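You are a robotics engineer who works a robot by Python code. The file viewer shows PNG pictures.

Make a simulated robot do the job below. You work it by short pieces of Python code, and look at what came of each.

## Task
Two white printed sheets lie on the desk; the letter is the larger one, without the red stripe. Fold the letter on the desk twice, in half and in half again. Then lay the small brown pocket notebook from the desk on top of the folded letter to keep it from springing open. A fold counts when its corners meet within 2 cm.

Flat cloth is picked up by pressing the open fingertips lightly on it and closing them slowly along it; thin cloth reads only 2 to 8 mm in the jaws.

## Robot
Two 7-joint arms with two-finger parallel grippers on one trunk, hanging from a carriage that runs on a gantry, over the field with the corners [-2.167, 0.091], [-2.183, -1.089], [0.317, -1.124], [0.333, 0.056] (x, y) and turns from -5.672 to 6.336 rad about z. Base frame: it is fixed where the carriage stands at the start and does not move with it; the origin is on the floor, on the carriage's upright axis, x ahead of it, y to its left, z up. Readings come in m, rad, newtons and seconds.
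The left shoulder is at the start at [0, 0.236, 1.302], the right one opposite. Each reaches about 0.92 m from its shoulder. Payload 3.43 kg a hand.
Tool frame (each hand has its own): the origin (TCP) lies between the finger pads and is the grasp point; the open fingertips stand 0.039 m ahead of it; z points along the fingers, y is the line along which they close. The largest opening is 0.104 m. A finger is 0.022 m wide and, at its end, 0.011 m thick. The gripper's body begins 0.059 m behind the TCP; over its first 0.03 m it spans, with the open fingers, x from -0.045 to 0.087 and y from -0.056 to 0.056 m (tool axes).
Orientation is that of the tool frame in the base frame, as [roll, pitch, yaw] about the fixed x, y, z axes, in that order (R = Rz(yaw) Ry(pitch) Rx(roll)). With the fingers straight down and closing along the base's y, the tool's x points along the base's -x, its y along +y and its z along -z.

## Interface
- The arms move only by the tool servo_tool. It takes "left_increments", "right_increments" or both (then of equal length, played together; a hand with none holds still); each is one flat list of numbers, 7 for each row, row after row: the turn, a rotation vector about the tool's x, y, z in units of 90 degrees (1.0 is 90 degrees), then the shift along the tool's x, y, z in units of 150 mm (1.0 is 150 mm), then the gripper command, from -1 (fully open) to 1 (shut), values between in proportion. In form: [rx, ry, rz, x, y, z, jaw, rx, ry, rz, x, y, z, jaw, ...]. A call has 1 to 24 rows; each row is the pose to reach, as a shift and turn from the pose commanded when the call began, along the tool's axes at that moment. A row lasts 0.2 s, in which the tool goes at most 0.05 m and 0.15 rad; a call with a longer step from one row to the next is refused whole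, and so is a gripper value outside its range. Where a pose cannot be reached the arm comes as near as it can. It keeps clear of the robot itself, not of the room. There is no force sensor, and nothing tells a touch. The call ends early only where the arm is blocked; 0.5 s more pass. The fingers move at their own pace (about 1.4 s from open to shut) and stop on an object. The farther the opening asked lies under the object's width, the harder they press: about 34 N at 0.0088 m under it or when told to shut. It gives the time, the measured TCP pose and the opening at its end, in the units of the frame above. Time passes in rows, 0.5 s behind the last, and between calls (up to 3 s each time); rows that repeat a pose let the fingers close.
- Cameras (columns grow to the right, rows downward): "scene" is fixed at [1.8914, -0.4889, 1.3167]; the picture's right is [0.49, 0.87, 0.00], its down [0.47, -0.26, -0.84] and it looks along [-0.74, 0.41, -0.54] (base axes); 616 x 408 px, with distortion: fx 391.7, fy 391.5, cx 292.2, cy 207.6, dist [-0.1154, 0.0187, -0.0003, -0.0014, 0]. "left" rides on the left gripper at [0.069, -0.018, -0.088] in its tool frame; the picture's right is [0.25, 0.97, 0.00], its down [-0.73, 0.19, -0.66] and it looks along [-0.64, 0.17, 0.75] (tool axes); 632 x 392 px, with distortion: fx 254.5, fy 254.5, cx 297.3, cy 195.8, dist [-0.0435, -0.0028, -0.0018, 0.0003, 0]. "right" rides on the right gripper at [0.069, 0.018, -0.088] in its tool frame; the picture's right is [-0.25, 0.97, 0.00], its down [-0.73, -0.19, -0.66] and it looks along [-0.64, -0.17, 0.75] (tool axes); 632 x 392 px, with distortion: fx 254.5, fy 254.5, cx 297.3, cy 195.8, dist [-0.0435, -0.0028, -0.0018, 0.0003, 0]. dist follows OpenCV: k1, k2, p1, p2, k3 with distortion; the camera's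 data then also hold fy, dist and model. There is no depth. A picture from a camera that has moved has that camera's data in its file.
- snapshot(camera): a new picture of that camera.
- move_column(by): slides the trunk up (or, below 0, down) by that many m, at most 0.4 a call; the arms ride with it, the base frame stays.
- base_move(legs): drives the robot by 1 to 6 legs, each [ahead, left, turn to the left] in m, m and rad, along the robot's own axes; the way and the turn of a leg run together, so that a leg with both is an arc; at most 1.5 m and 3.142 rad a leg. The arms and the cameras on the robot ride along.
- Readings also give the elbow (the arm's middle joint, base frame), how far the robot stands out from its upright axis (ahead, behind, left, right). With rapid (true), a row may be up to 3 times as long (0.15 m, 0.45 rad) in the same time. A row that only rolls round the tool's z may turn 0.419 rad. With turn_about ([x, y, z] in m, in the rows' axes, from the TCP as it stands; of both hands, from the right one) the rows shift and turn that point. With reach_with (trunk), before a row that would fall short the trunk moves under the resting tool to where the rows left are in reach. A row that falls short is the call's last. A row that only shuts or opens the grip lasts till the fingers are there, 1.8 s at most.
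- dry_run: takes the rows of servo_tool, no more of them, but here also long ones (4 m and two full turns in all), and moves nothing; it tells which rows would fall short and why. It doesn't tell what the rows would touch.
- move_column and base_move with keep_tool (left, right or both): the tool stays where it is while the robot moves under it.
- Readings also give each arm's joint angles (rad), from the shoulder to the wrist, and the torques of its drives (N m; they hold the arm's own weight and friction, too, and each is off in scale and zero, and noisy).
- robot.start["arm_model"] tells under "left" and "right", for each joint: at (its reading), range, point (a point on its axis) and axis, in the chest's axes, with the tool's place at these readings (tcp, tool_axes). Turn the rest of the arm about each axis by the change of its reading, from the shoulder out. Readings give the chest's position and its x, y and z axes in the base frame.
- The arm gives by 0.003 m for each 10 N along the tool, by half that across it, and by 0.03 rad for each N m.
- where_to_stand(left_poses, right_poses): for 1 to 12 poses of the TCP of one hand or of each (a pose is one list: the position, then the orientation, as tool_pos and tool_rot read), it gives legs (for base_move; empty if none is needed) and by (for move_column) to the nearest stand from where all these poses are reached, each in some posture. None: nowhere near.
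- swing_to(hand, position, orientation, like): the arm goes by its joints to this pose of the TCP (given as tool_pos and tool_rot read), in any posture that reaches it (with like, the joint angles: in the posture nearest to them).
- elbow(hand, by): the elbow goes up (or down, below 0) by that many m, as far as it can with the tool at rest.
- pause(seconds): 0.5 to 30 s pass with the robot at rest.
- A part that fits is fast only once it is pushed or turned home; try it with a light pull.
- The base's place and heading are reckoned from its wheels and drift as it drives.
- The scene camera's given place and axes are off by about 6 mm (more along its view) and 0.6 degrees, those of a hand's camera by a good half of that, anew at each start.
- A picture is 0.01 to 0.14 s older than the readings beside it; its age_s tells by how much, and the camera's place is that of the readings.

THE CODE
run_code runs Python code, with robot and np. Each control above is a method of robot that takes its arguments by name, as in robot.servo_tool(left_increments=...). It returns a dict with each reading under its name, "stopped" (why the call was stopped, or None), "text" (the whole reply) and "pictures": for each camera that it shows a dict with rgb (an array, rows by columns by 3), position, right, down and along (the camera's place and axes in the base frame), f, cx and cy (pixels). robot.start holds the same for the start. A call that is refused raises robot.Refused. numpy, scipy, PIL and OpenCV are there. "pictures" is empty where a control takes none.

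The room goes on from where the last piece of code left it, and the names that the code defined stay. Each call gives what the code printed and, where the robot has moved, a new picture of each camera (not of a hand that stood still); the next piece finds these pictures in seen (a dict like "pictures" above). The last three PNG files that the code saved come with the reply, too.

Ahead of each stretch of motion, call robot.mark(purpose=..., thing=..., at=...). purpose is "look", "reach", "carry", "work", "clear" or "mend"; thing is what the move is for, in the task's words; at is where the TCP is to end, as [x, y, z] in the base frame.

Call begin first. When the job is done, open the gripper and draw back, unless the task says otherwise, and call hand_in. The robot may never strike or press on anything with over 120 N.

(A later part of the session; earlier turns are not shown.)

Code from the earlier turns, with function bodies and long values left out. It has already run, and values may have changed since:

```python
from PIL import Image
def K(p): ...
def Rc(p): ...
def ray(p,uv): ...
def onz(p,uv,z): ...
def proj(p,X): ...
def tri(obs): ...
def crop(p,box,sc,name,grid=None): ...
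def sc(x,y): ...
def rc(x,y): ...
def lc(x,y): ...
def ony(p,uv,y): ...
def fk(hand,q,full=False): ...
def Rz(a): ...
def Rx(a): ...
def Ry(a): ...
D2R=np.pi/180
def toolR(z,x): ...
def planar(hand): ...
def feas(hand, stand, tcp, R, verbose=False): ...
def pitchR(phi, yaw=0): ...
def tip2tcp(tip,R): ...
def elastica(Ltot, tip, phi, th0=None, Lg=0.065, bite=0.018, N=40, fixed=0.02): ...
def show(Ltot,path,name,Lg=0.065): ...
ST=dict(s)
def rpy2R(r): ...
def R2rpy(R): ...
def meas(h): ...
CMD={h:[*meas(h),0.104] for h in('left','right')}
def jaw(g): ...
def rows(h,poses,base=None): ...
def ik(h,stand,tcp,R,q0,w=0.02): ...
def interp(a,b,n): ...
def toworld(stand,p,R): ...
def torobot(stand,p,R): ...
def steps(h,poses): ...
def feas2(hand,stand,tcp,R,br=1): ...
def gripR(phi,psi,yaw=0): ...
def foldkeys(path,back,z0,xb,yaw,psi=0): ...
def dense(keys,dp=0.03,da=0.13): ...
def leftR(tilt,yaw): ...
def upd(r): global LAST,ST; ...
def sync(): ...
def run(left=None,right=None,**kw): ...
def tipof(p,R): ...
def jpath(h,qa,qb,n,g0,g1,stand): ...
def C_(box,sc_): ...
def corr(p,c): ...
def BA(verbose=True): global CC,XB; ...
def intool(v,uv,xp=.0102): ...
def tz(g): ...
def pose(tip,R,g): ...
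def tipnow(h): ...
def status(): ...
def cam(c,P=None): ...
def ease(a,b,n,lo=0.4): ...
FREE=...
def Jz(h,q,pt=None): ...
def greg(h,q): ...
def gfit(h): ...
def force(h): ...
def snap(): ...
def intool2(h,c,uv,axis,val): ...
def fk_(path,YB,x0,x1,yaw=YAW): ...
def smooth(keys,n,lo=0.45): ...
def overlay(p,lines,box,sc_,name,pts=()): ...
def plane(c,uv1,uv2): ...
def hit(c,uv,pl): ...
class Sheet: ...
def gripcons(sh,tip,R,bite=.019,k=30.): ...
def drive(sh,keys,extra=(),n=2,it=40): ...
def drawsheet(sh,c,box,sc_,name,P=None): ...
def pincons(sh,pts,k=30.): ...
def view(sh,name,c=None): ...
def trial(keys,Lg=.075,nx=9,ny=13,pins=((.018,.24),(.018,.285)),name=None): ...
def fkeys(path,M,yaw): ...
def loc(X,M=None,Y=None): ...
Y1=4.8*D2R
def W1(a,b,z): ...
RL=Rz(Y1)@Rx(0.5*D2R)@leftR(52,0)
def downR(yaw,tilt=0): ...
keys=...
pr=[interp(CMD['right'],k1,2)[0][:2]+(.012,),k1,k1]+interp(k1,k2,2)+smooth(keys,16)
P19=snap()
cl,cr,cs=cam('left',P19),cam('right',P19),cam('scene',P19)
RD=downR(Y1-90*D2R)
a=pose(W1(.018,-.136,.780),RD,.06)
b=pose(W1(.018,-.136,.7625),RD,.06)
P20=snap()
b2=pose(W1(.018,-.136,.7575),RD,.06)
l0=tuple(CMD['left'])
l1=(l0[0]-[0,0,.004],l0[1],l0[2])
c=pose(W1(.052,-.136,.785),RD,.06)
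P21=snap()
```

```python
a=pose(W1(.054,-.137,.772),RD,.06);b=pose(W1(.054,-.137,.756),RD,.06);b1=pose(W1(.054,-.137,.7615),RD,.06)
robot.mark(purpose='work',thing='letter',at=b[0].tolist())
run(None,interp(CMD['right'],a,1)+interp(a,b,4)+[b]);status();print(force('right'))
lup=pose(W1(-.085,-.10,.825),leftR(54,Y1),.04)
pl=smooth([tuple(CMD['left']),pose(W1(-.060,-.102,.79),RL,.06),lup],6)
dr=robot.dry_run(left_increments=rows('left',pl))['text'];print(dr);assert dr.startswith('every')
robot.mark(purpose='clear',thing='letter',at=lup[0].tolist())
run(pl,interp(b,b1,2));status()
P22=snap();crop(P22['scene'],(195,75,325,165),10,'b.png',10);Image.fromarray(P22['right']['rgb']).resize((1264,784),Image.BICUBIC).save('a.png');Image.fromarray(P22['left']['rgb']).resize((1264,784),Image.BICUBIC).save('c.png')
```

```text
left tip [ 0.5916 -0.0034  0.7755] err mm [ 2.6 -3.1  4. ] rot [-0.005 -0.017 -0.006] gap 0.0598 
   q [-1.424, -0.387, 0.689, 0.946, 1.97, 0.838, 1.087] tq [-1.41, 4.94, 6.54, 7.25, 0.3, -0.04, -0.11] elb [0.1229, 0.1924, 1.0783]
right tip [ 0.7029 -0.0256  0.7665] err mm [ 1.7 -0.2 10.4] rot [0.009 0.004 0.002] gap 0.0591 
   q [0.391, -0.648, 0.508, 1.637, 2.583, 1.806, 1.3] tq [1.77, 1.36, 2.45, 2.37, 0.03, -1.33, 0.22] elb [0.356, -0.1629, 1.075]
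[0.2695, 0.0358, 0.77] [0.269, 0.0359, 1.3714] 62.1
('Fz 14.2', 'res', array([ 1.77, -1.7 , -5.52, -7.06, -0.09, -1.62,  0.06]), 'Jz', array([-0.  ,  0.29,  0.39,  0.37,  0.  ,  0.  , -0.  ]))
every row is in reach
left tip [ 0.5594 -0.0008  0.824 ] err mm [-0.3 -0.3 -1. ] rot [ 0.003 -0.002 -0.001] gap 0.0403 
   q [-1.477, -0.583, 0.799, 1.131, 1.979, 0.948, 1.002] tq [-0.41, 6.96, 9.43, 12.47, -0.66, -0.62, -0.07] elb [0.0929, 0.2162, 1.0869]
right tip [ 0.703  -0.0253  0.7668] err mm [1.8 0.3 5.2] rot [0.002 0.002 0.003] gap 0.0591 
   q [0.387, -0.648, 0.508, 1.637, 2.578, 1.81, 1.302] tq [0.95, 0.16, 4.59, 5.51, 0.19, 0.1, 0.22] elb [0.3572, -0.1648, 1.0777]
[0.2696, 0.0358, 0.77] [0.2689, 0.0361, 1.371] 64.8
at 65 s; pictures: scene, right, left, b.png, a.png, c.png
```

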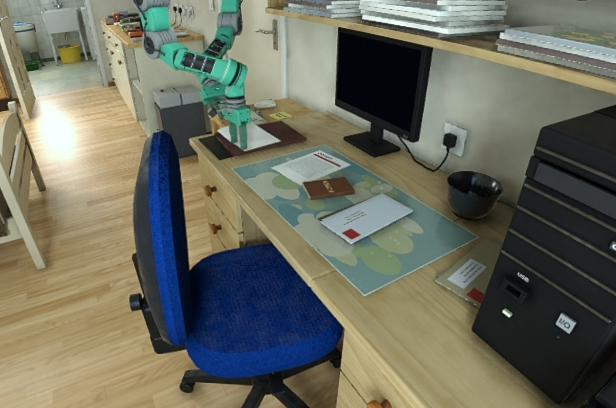

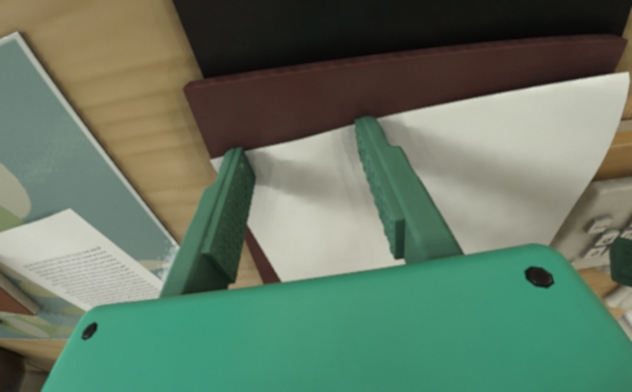

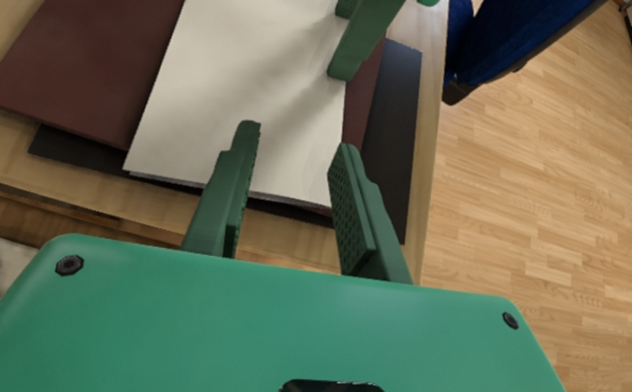

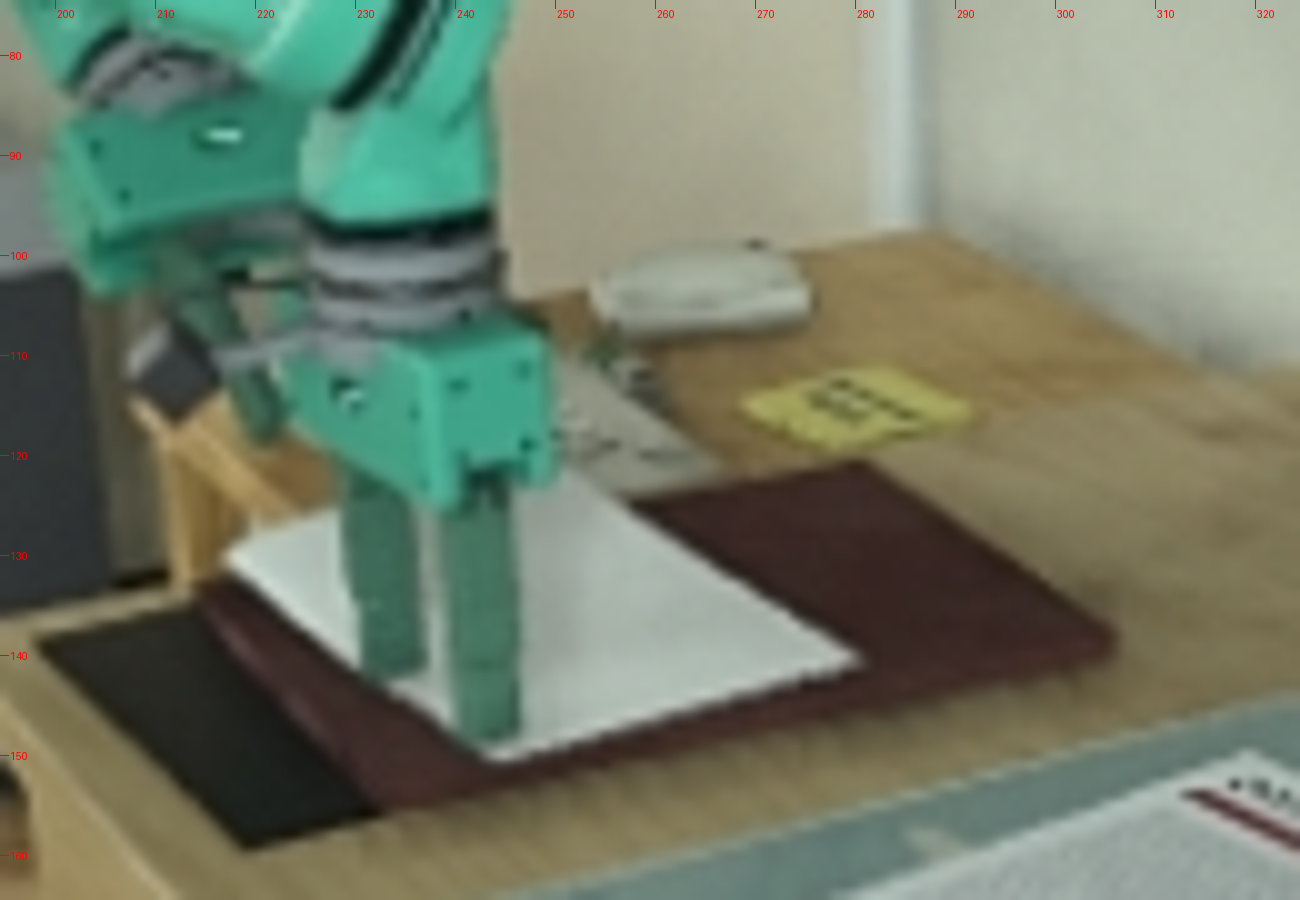

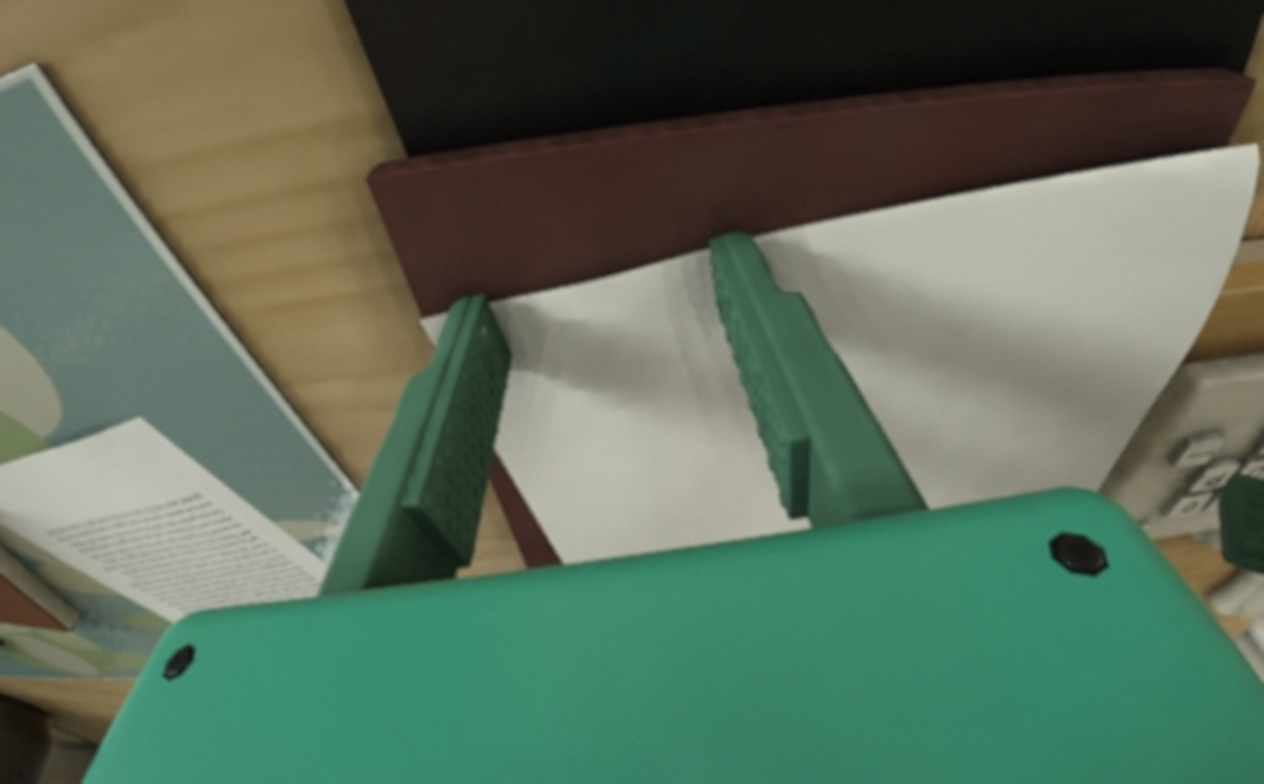

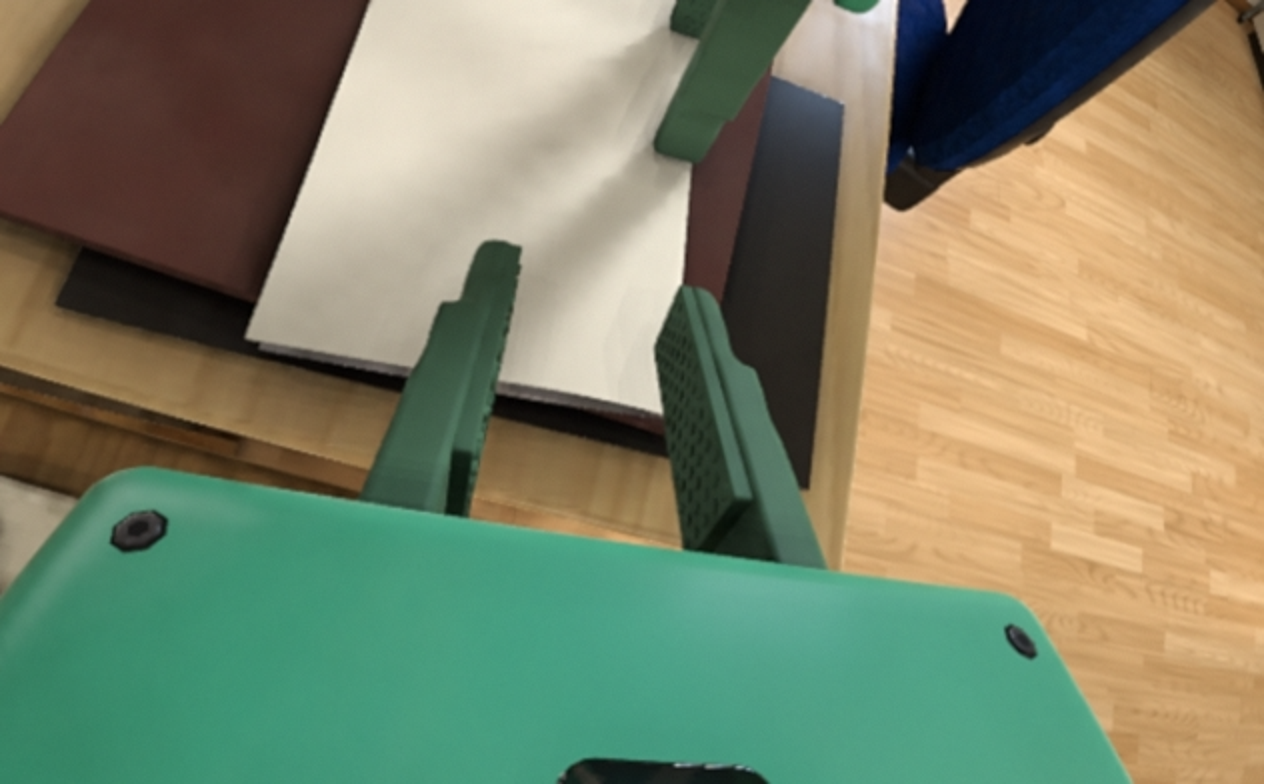

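```python
FREE.append(('left',ST['left_joint angles'],ST['left_joint torques']))
end=pose((0.710,-0.003,0.7618),downR(0.0),.06)
pr=ease(CMD['right'],end,16)
hl=pose((0.585,0.014,0.812),leftR(56,2*D2R),.022)
pl=[tuple(CMD['left'])]*6+ease(CMD['left'],hl,10)
print(steps('right',pr));dr=robot.dry_run(left_increments=rows('left',pl),right_increments=rows('right',pr))['text'];print(dr);assert dr.startswith('every')
robot.mark(purpose='work',thing='letter',at=end[0].tolist())
run(pl,pr);status();print(force('right'))
P23=snap();crop(P23['scene'],(175,85,305,175),10,'b.png',10);Image.fromarray(P23['right']['rgb']).resize((1264,784),Image.BICUBIC).save('a.png');Image.fromarray(P23['left']['rgb']).resize((1264,784),Image.BICUBIC).save('c.png')
```

```text
(np.float64(0.0017), 0.1033)
every row is in reach
left tip [0.5839 0.013  0.81  ] err mm [-1.2 -1.  -2.1] rot [-0.    -0.006  0.002] gap 0.0224 
   q [-1.388, -0.517, 0.74, 1.075, 1.984, 0.775, 1.038] tq [-0.37, 7.54, 9.92, 13.02, -0.48, -0.71, -0.13] elb [0.0978, 0.2104, 1.0795]
right tip [ 0.7115 -0.001   0.7653] err mm [1.4 2.  3.3] rot [ 0.002 -0.003 -0.004] gap 0.0589 
   q [0.326, -0.632, 0.583, 1.545, 2.576, 1.806, -0.113] tq [1.09, 1.0, 5.84, 6.77, 0.21, 0.23, 0.09] elb [0.3731, -0.1628, 1.0799]
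[0.2696, 0.0358, 0.77] [0.2689, 0.0362, 1.371] 68.9
('Fz 7.5', 'res', array([ 1.09, -2.85, -2.78, -2.66,  0.1 , -0.06, -0.07]), 'Jz', array([-0.  ,  0.31,  0.4 ,  0.37, -0.  , -0.  ,  0.  ]))
at 69 s; pictures: scene, right, left, b.png, a.png, c.png
```

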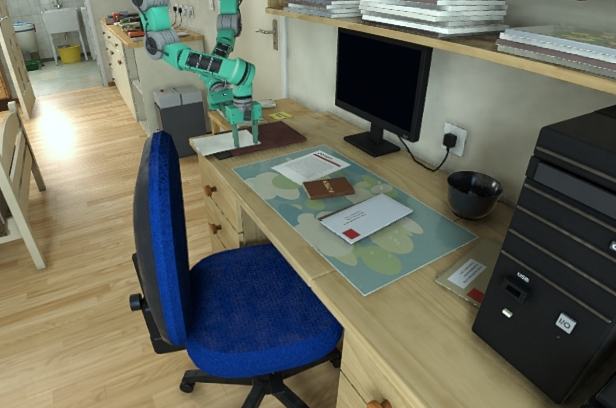

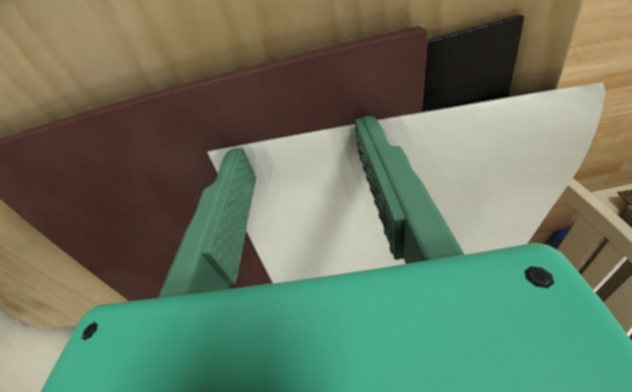

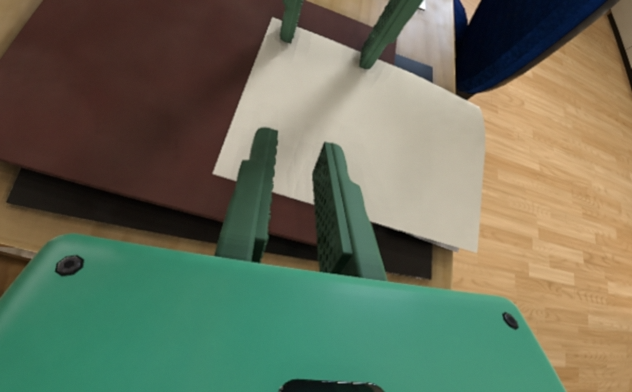

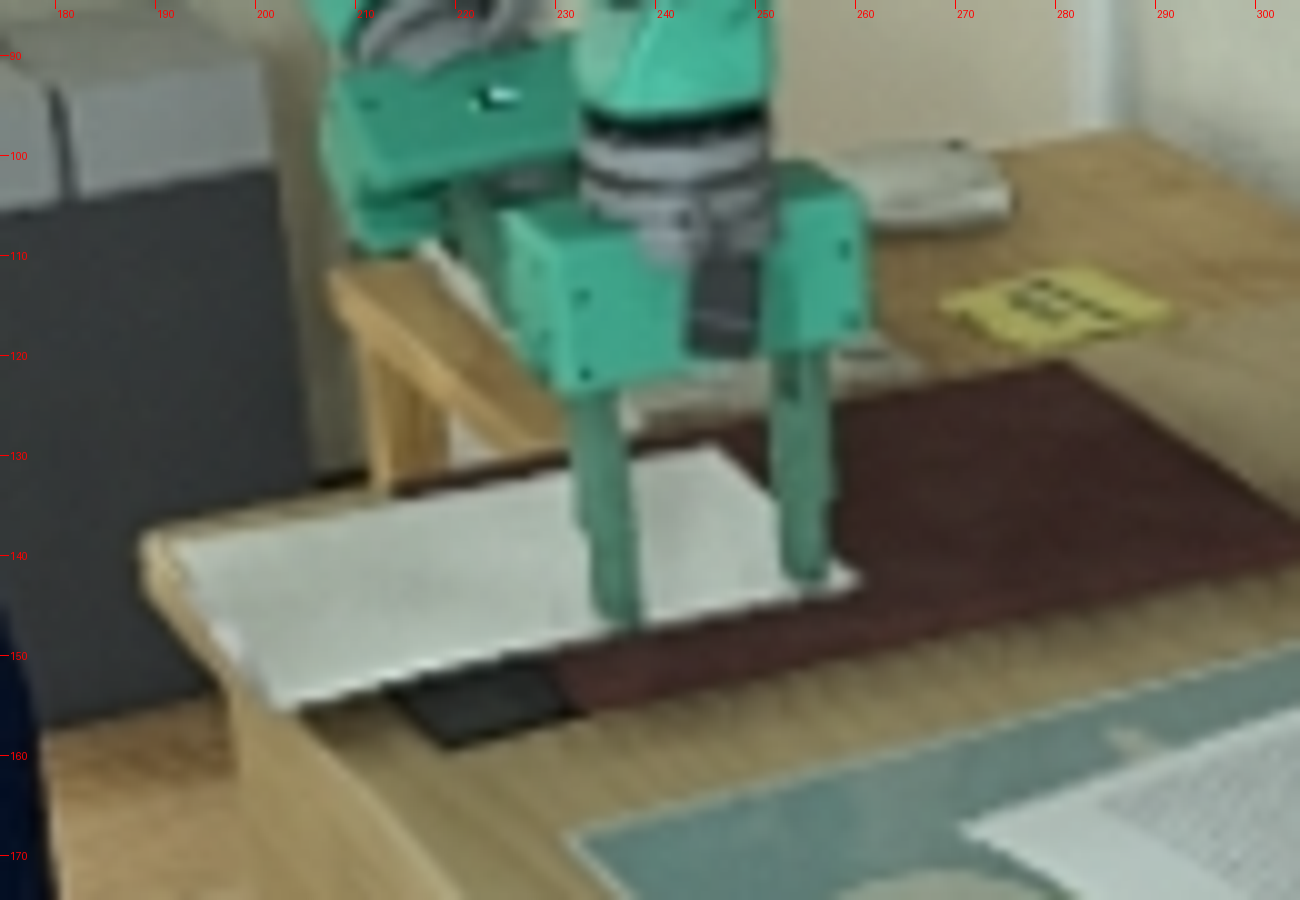

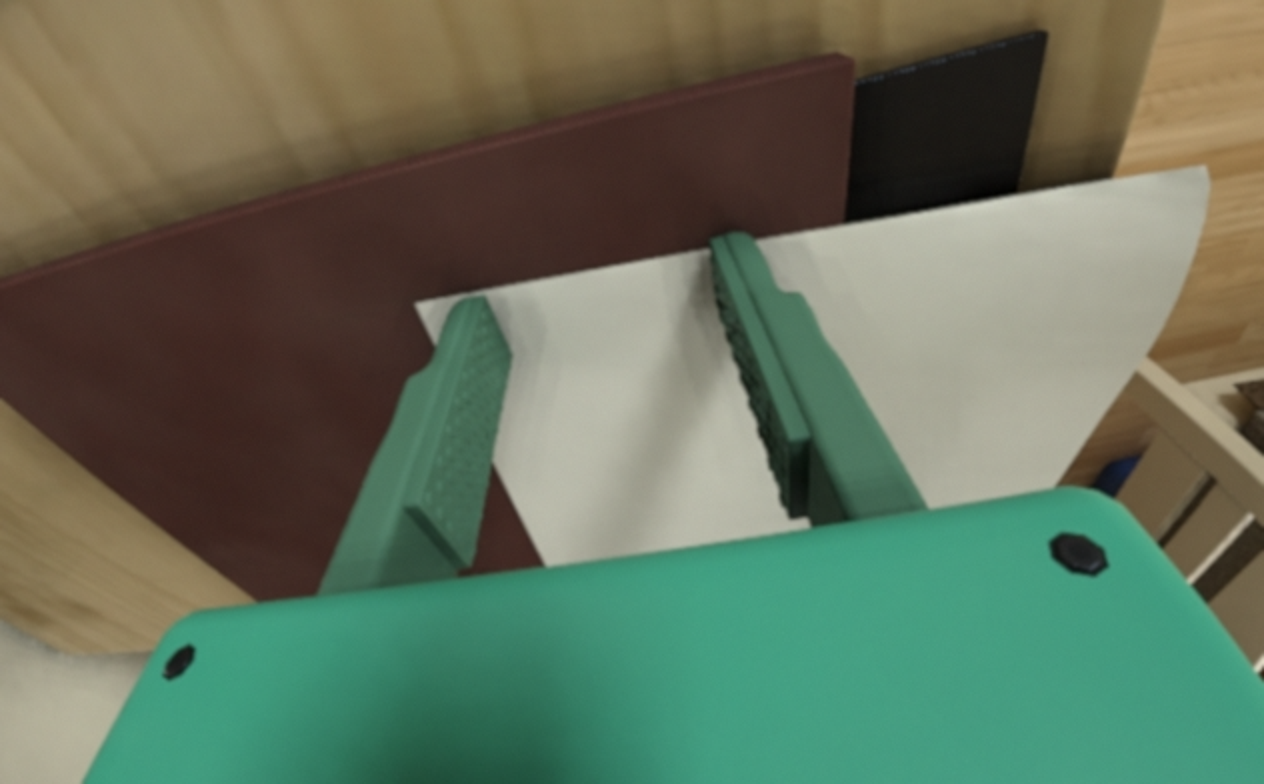

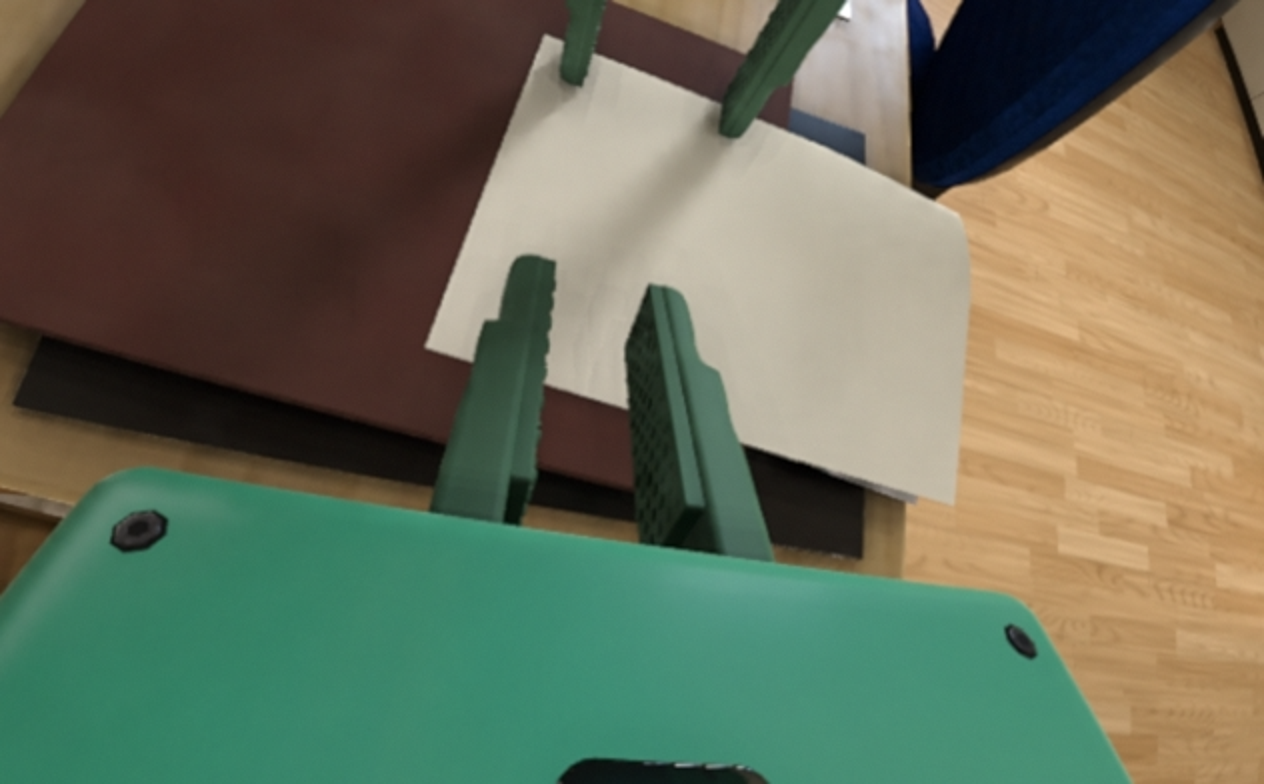

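```python
cl,cr,cs=cam('left',P23),cam('right',P23),cam('scene',P23)
crop(P23['left'],(400,80,520,270),6,'a.png',10)
bl=onz(cl,(212.3,173.3),.7655);br=tri([(cl,(272,16.8)),(cr,(207,151))]);print('back-left',bl,tri([(cl,(212.3,173.3)),(cs,(246,128.7))]),'back-right',br)
print('front-right',tri([(cl,(479.5,106.5)),(cr,(602.5,82.5))]),tri([(cr,(602.5,82.5)),(cs,(202.5,155.5))]))
print('front-left top',tri([(cl,(477,251.5)),(cs,(191.5,139))]),'bottom',[onz(cl,(458,250.5),z) for z in(.745,.75,.755)])
print('left edge',[onz(cl,uv,.7655) for uv in[(273,192.5),(313,204),(373,221.5)]])
```

```text
back-left [0.5762 0.0595 0.7655] (array([0.576 , 0.0594, 0.766 ]), [0.0, 0.0]) back-right (array([0.7222, 0.0494, 0.7638]), [0.0009, 0.0009])
front-right (array([ 0.7072, -0.1613,  0.7612]), [0.0, 0.0]) (array([ 0.7087, -0.1591,  0.7614]), [0.0016, 0.0016])
front-left top (array([ 0.5638, -0.15  ,  0.765 ]), [0.0005, 0.0005]) bottom [array([ 0.5658, -0.1503,  0.745 ]), array([ 0.5647, -0.1455,  0.75  ]), array([ 0.5636, -0.1407,  0.755 ])]
left edge [array([0.5729, 0.018 , 0.7655]), array([ 0.5715, -0.0107,  0.7655]), array([ 0.5689, -0.0567,  0.7655])]
at 69 s; pictures: a.png
```

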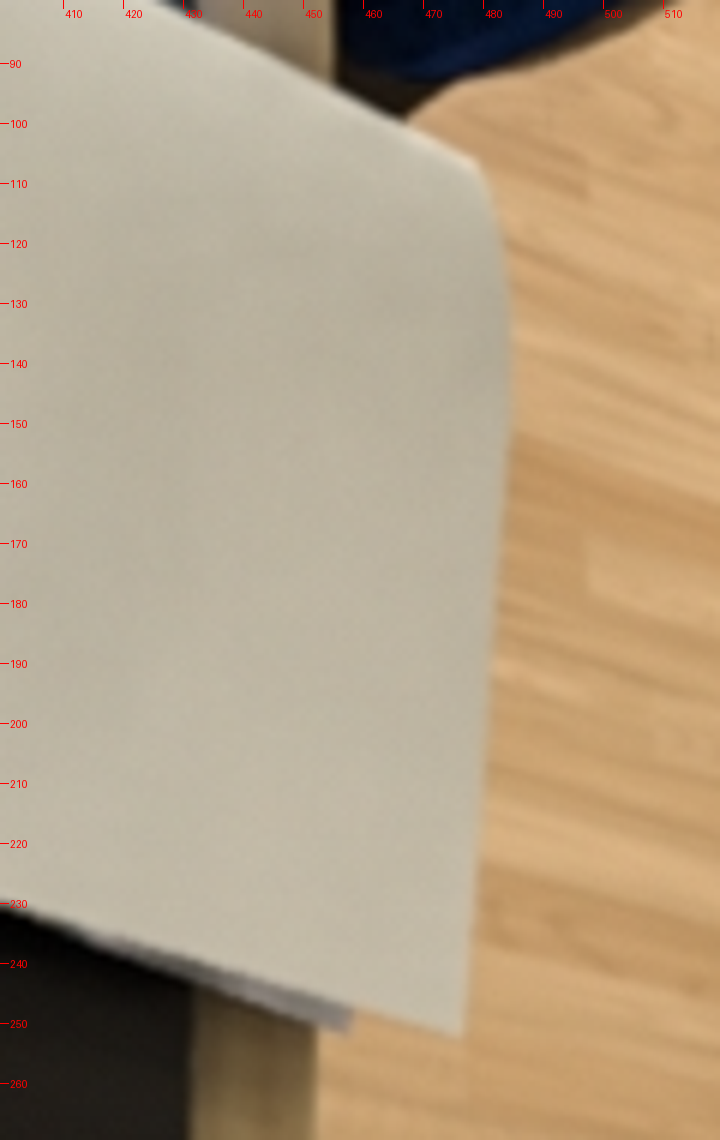

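```python
end=pose((0.709,-0.008,0.7618),downR(4.0*D2R),.06)
hl=pose((0.596,0.017,0.790),leftR(56,0),.022)
run(interp(CMD['left'],hl,4),interp(CMD['right'],end,4));status()
P24=snap();cl,cr,cs=cam('left',P24),cam('right',P24),cam('scene',P24)
Image.fromarray(P24['left']['rgb']).resize((1264,784),Image.BICUBIC).save('c.png')
```

```text
left tip [0.5945 0.0174 0.789 ] err mm [-1.6  0.3 -1. ] rot [ 0.004 -0.001  0.003] gap 0.0224 
   q [-1.344, -0.456, 0.695, 1.012, 2.0, 0.674, 1.052] tq [0.01, 7.46, 9.5, 12.99, -0.52, -0.8, -0.06] elb [0.1069, 0.2002, 1.0759]
right tip [ 0.7104 -0.005   0.7663] err mm [1.3 2.9 4.3] rot [ 0.002 -0.004 -0.002] gap 0.0589 
   q [0.337, -0.644, 0.588, 1.552, 2.578, 1.801, -0.195] tq [2.18, 0.12, 5.78, 6.55, -0.21, 0.05, 0.04] elb [0.3713, -0.1623, 1.0737]
[0.2696, 0.0358, 0.77] [0.2689, 0.0366, 1.371] 70.2
at 70 s; pictures: scene, right, left, c.png
```

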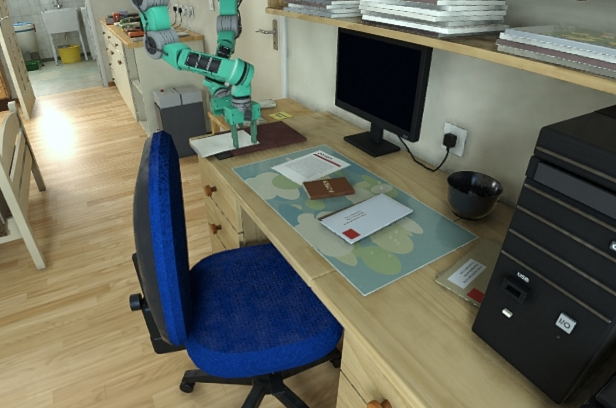

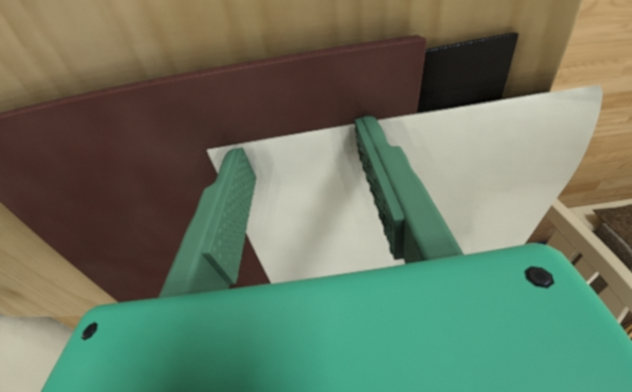

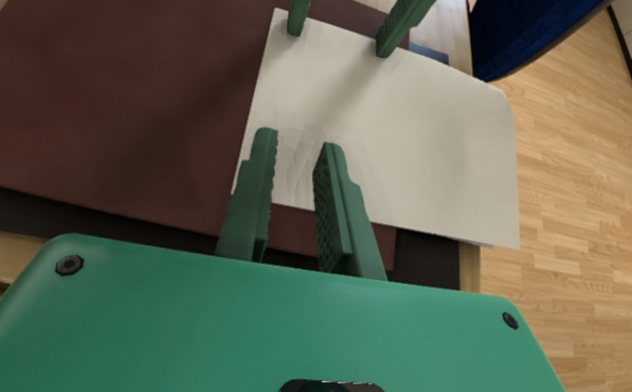

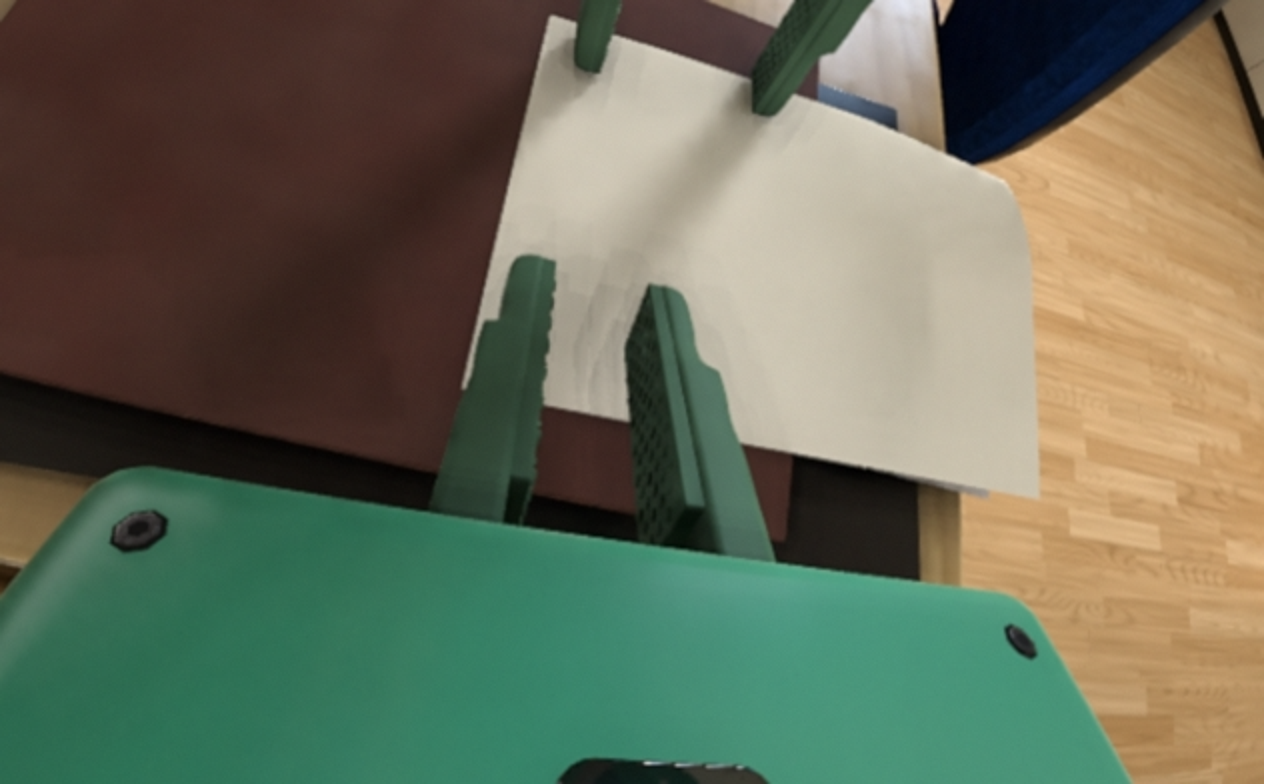

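```python
FREE.append(('left',ST['left_joint angles'],ST['left_joint torques']))
bl=onz(cl,(230.8,193),.7655);br=tri([(cl,(275,7.3)),(cr,(206.5,149.5))])[0];fr=tri([(cl,(504,91)),(cr,(600,84.5))])[0]
print('bl',bl,'br',br,'fr',fr,'fl',onz(cl,(519,248),.765),onz(cl,(493.5,247.5),.746),'left edge',[onz(cl,uv,.7655) for uv in[(273,202),(313,209.5),(373,222)]])
Y2=np.arctan2(br[1]-bl[1],br[0]-bl[0]);print(Y2/D2R)
def W2(a,b,z): return np.array([bl[0],bl[1],0])+Rz(Y2)@[a,b,z]
RL=Rz(Y2)@Rx(-0.2*D2R)@leftR(56,0)
a=pose(W2(.0215,-.029,.780),RL,.022);b=pose(W2(.0215,-.029,.7705),RL,.022)
robot.mark(purpose='reach',thing='letter',at=b[0].tolist())
run(interp(CMD['left'],a,1)+interp(a,b,2));status();print(force('left'))
XG=0.098
pre=pose(W2(XG,-.238,.762),pitchR(16,Y2),.055)
keys=[tuple(CMD['right']),pose((0.707,-0.015,0.795),downR(3*D2R),.06),pose((0.695,-0.10,0.822),pitchR(66,1*D2R),.058),pose((0.68,-0.175,0.80),pitchR(36,Y2),.055),pre]
pr=smooth(keys,16);print(steps('right',pr));dr=robot.dry_run(right_increments=rows('right',pr))['text'];print(dr);assert dr.startswith('every')
robot.mark(purpose='reach',thing='letter',at=pre[0].tolist())
run(None,pr);status()
P25=snap();crop(P25['scene'],(165,95,295,185),10,'b.png',10);crop(P25['right'],(130,0,420,300),4,'a.png',10);Image.fromarray(P25['left']['rgb']).resize((1264,784),Image.BICUBIC).save('c.png')
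```

```text
bl [0.5723 0.0464 0.7655] br [0.7175 0.0456 0.7639] fr [ 0.7151 -0.1665  0.759 ] fl [ 0.5721 -0.1602  0.765 ] [ 0.5732 -0.1584  0.746 ] left edge [array([0.5718, 0.022 , 0.7655]), array([ 0.5719, -0.0022,  0.7655]), array([ 0.5712, -0.0415,  0.7655])]
-0.32149179737765265
left tip [0.5945 0.0168 0.7754] err mm [ 0.7 -0.5  4.8] rot [ 0.001 -0.01   0.001] gap 0.0224 
   q [-1.344, -0.421, 0.641, 0.993, 1.95, 0.635, 1.133] tq [-0.71, 4.55, 5.75, 6.2, 0.52, -0.19, 0.04] elb [0.1067, 0.1998, 1.0723]
right tip [ 0.7106 -0.0052  0.7662] err mm [1.5 2.7 4.2] rot [ 0.002 -0.005  0.   ] gap 0.0589 
   q [0.339, -0.644, 0.586, 1.552, 2.58, 1.799, -0.197] tq [2.13, 0.51, 5.83, 6.19, -0.12, 0.23, 0.1] elb [0.3712, -0.1636, 1.0818]
[0.2696, 0.0358, 0.77] [0.2689, 0.0368, 1.3712] 71.4
('Fz 8.4', 'res', array([-0.71, -3.41, -3.81, -6.39,  1.05,  0.4 ,  0.14]), 'Jz', array([-0.  ,  0.52,  0.58,  0.51, -0.1 , -0.08, -0.  ]))
(np.float64(0.0277), 0.1002)
every row is in reach
left tip [0.5949 0.0156 0.7763] err mm [ 1.  -1.6  5.6] rot [-0.    -0.014 -0.001] gap 0.0224 
   q [-1.342, -0.466, 0.745, 0.929, 1.941, 0.628, 1.147] tq [-0.6, 4.61, 6.34, 6.99, 0.26, -0.11, 0.05] elb [0.1139, 0.2016, 1.0765]
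right tip [ 0.6682 -0.1918  0.7622] err mm [-0.7  0.3  0. ] rot [ 0.005 -0.001  0.004] gap 0.055 
   q [1.669, -0.084, 0.475, 0.592, 2.59, 2.871, -2.243] tq [0.75, 8.87, 8.64, 6.27, 0.68, 1.11, 0.18] elb [0.4875, -0.1982, 1.0671]
[0.2696, 0.0358, 0.77] [0.2685, 0.0354, 1.3655] 75.4
at 75 s; pictures: scene, right, left, b.png, a.png, c.png
```

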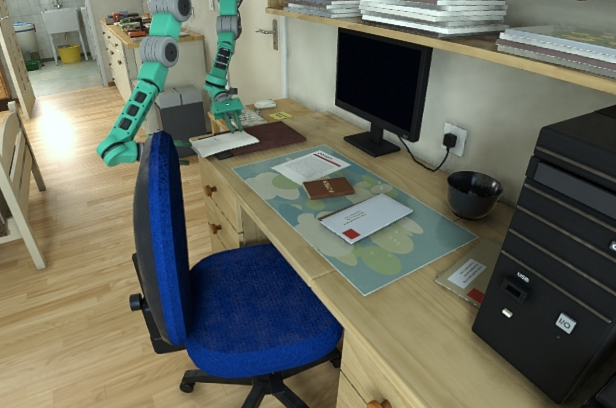

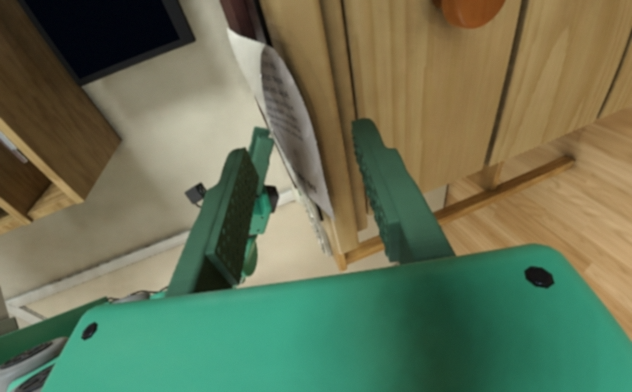

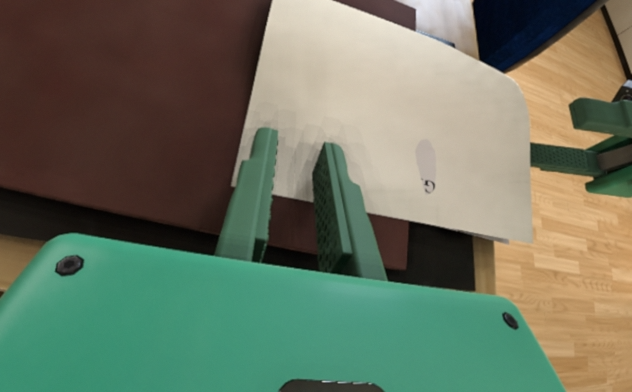

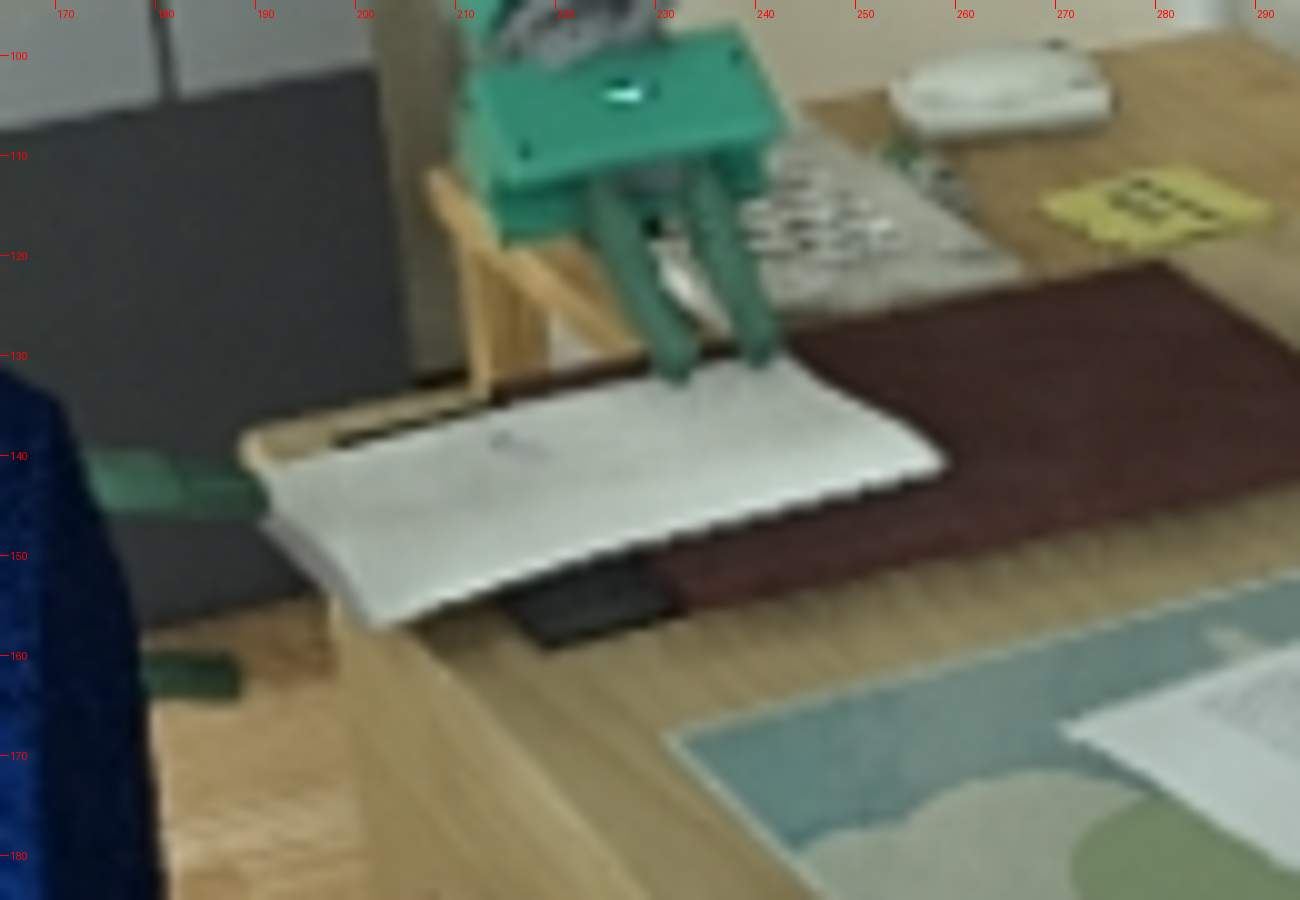

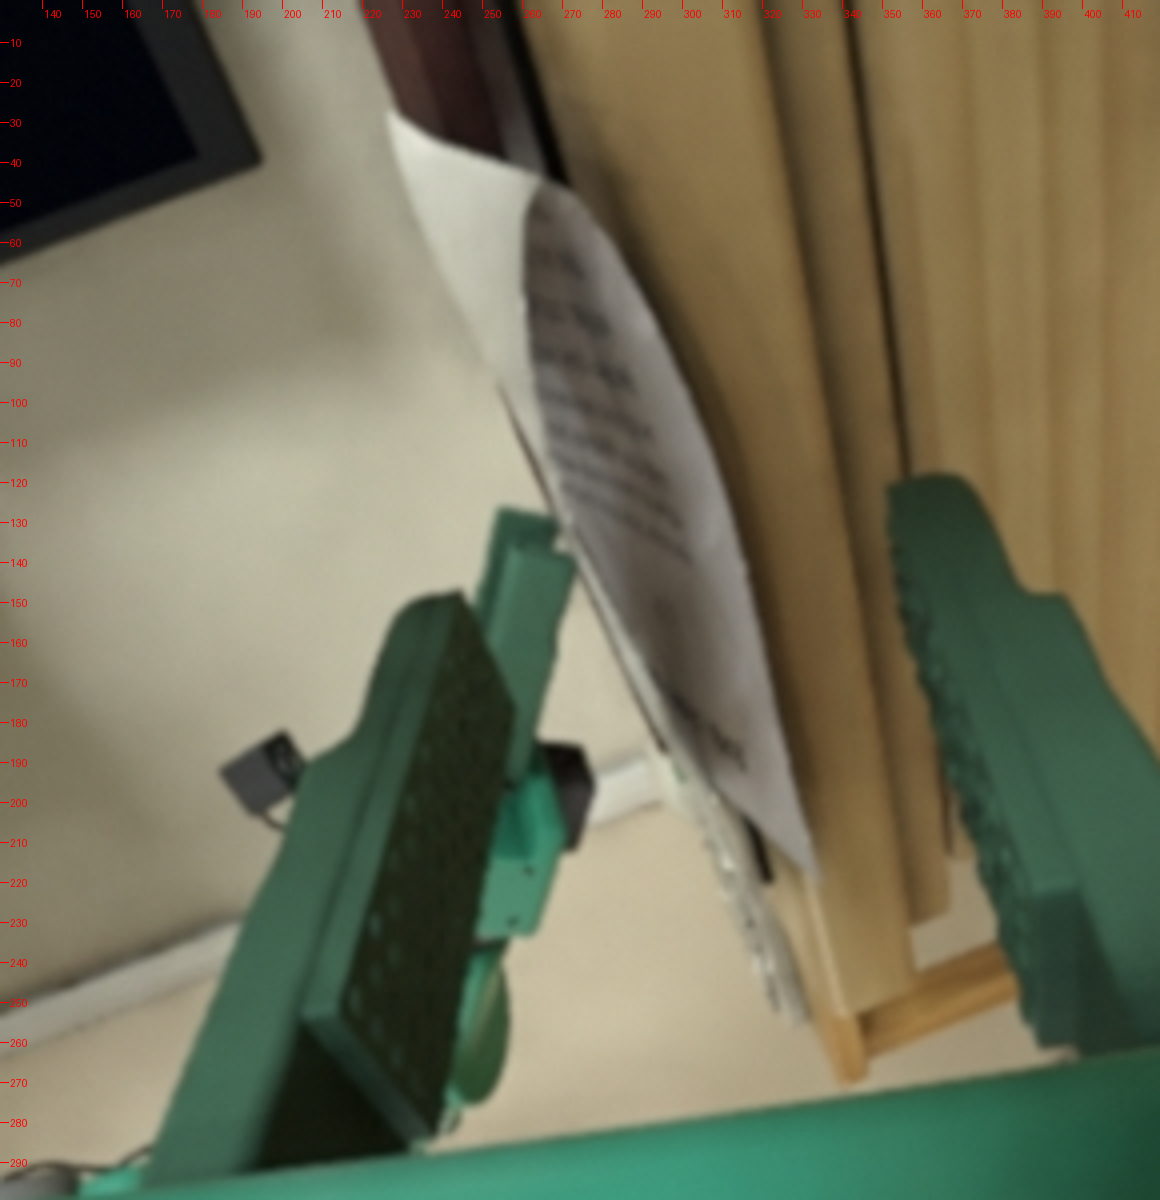

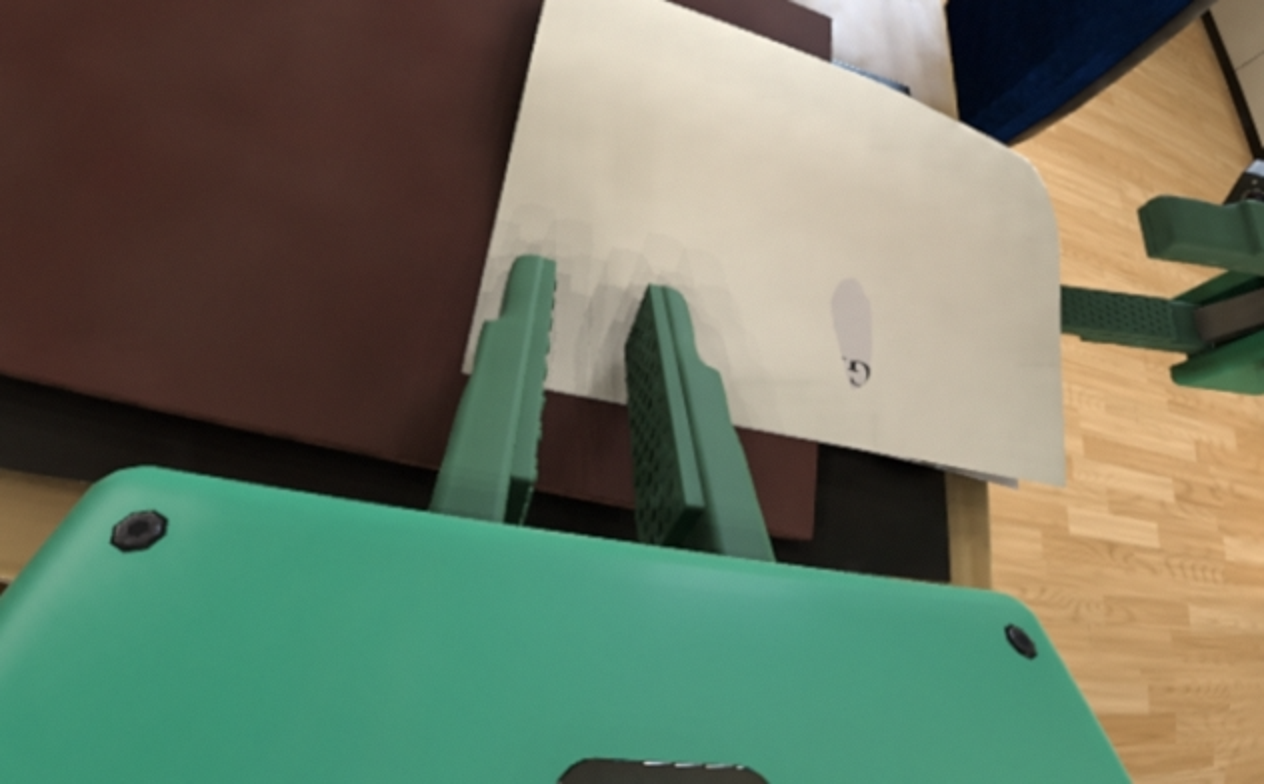

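```python
FREE.append(('right',ST['right_joint angles'],ST['right_joint torques']))
cl,cr,cs=cam('left',P25),cam('right',P25),cam('scene',P25)
print('bottom',[ony(cr,uv,-.162) for uv in[(273,47),(296,84),(310,118),(322,167),(335,221)]])
print('top',[ony(cr,uv,-.164) for uv in[(264,44),(260,70),(266,113),(285,158),(302,193)]])
print('fl bottom',tri([(cr,(335,221)),(cl,(509,243.5))]),'fl top',tri([(cr,(302,193)),(cl,(532,243))]),'fr',tri([(cr,(268,45)),(cl,(515,80))]))
print('back',[onz(cl,uv,.7665) for uv in[(231,186),(255,80),(272,0)]],onz(cs,(259.3,140.8),.766))
```

```text
bottom [array([ 0.7139, -0.162 ,  0.7562]), array([ 0.6922, -0.162 ,  0.7494]), array([ 0.67  , -0.162 ,  0.7463]), array([ 0.6319, -0.162 ,  0.7463]), array([ 0.574 , -0.162 ,  0.7464])]
top [array([ 0.7168, -0.164 ,  0.7604]), array([ 0.706 , -0.164 ,  0.7665]), array([ 0.6833, -0.164 ,  0.7712]), array([ 0.6508, -0.164 ,  0.7693]), array([ 0.6179, -0.164 ,  0.766 ])]
fl bottom (array([ 0.5728, -0.1601,  0.7456]), [0.0008, 0.0008]) fl top (array([ 0.577 , -0.1311,  0.7698]), [0.0132, 0.0132]) fr (array([ 0.7165, -0.169 ,  0.7593]), [0.0, 0.0])
back [array([0.5712, 0.0459, 0.7665]), array([0.6372, 0.0456, 0.7665]), array([0.7032, 0.0466, 0.7665])] [0.7078 0.0521 0.766 ]
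at 75 s; pictures: none, as the robot has not moved
```

```python
Rg=pitchR(16,Y2);xg=0.668
k1=pose((xg,-0.143,0.759),Rg,.055);k2=pose((xg,-0.142,0.777),Rg,.04);k3=pose((xg,-0.142,0.779),Rg,.02);k4=pose((xg,-0.142,0.779),Rg,0.0)
pr=ease(CMD['right'],k1,4)+interp(k1,k2,2)+[k3[:2]+(0.012,),k4,k4,k4,k4]
print(steps('right',pr));dr=robot.dry_run(right_increments=rows('right',pr))['text'];print(dr);assert dr.startswith('every')
robot.mark(purpose='reach',thing='letter',at=k4[0].tolist())
run(None,pr);status()
P26=snap();crop(P26['scene'],(165,95,295,185),10,'b.png',10);crop(P26['right'],(130,0,420,300),4,'a.png',10);Image.fromarray(P26['left']['rgb']).resize((1264,784),Image.BICUBIC).save('c.png')
```

```text
(np.float64(0.0164), 0.0)
every row is in reach
left tip [0.5949 0.0154 0.7763] err mm [ 1.  -1.8  5.6] rot [-0.    -0.014  0.   ] gap 0.0224 
   q [-1.344, -0.466, 0.744, 0.929, 1.939, 0.63, 1.147] tq [-0.93, 4.36, 6.23, 7.54, 0.36, -0.06, -0.03] elb [0.1139, 0.2016, 1.0765]
right tip [ 0.6683 -0.1408  0.7792] err mm [0.2 0.9 0.2] rot [ 0.004 -0.004 -0.003] gap 0.0014 
   q [1.559, -0.302, 0.471, 0.897, 2.777, 2.81, -2.044] tq [1.0, 5.06, 7.44, 6.34, 0.79, 1.28, 0.11] elb [0.449, -0.1428, 1.0603]
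[0.2696, 0.0358, 0.77] [0.2685, 0.0353, 1.3655] 77.7
at 78 s; pictures: scene, right, b.png, a.png, c.png
```

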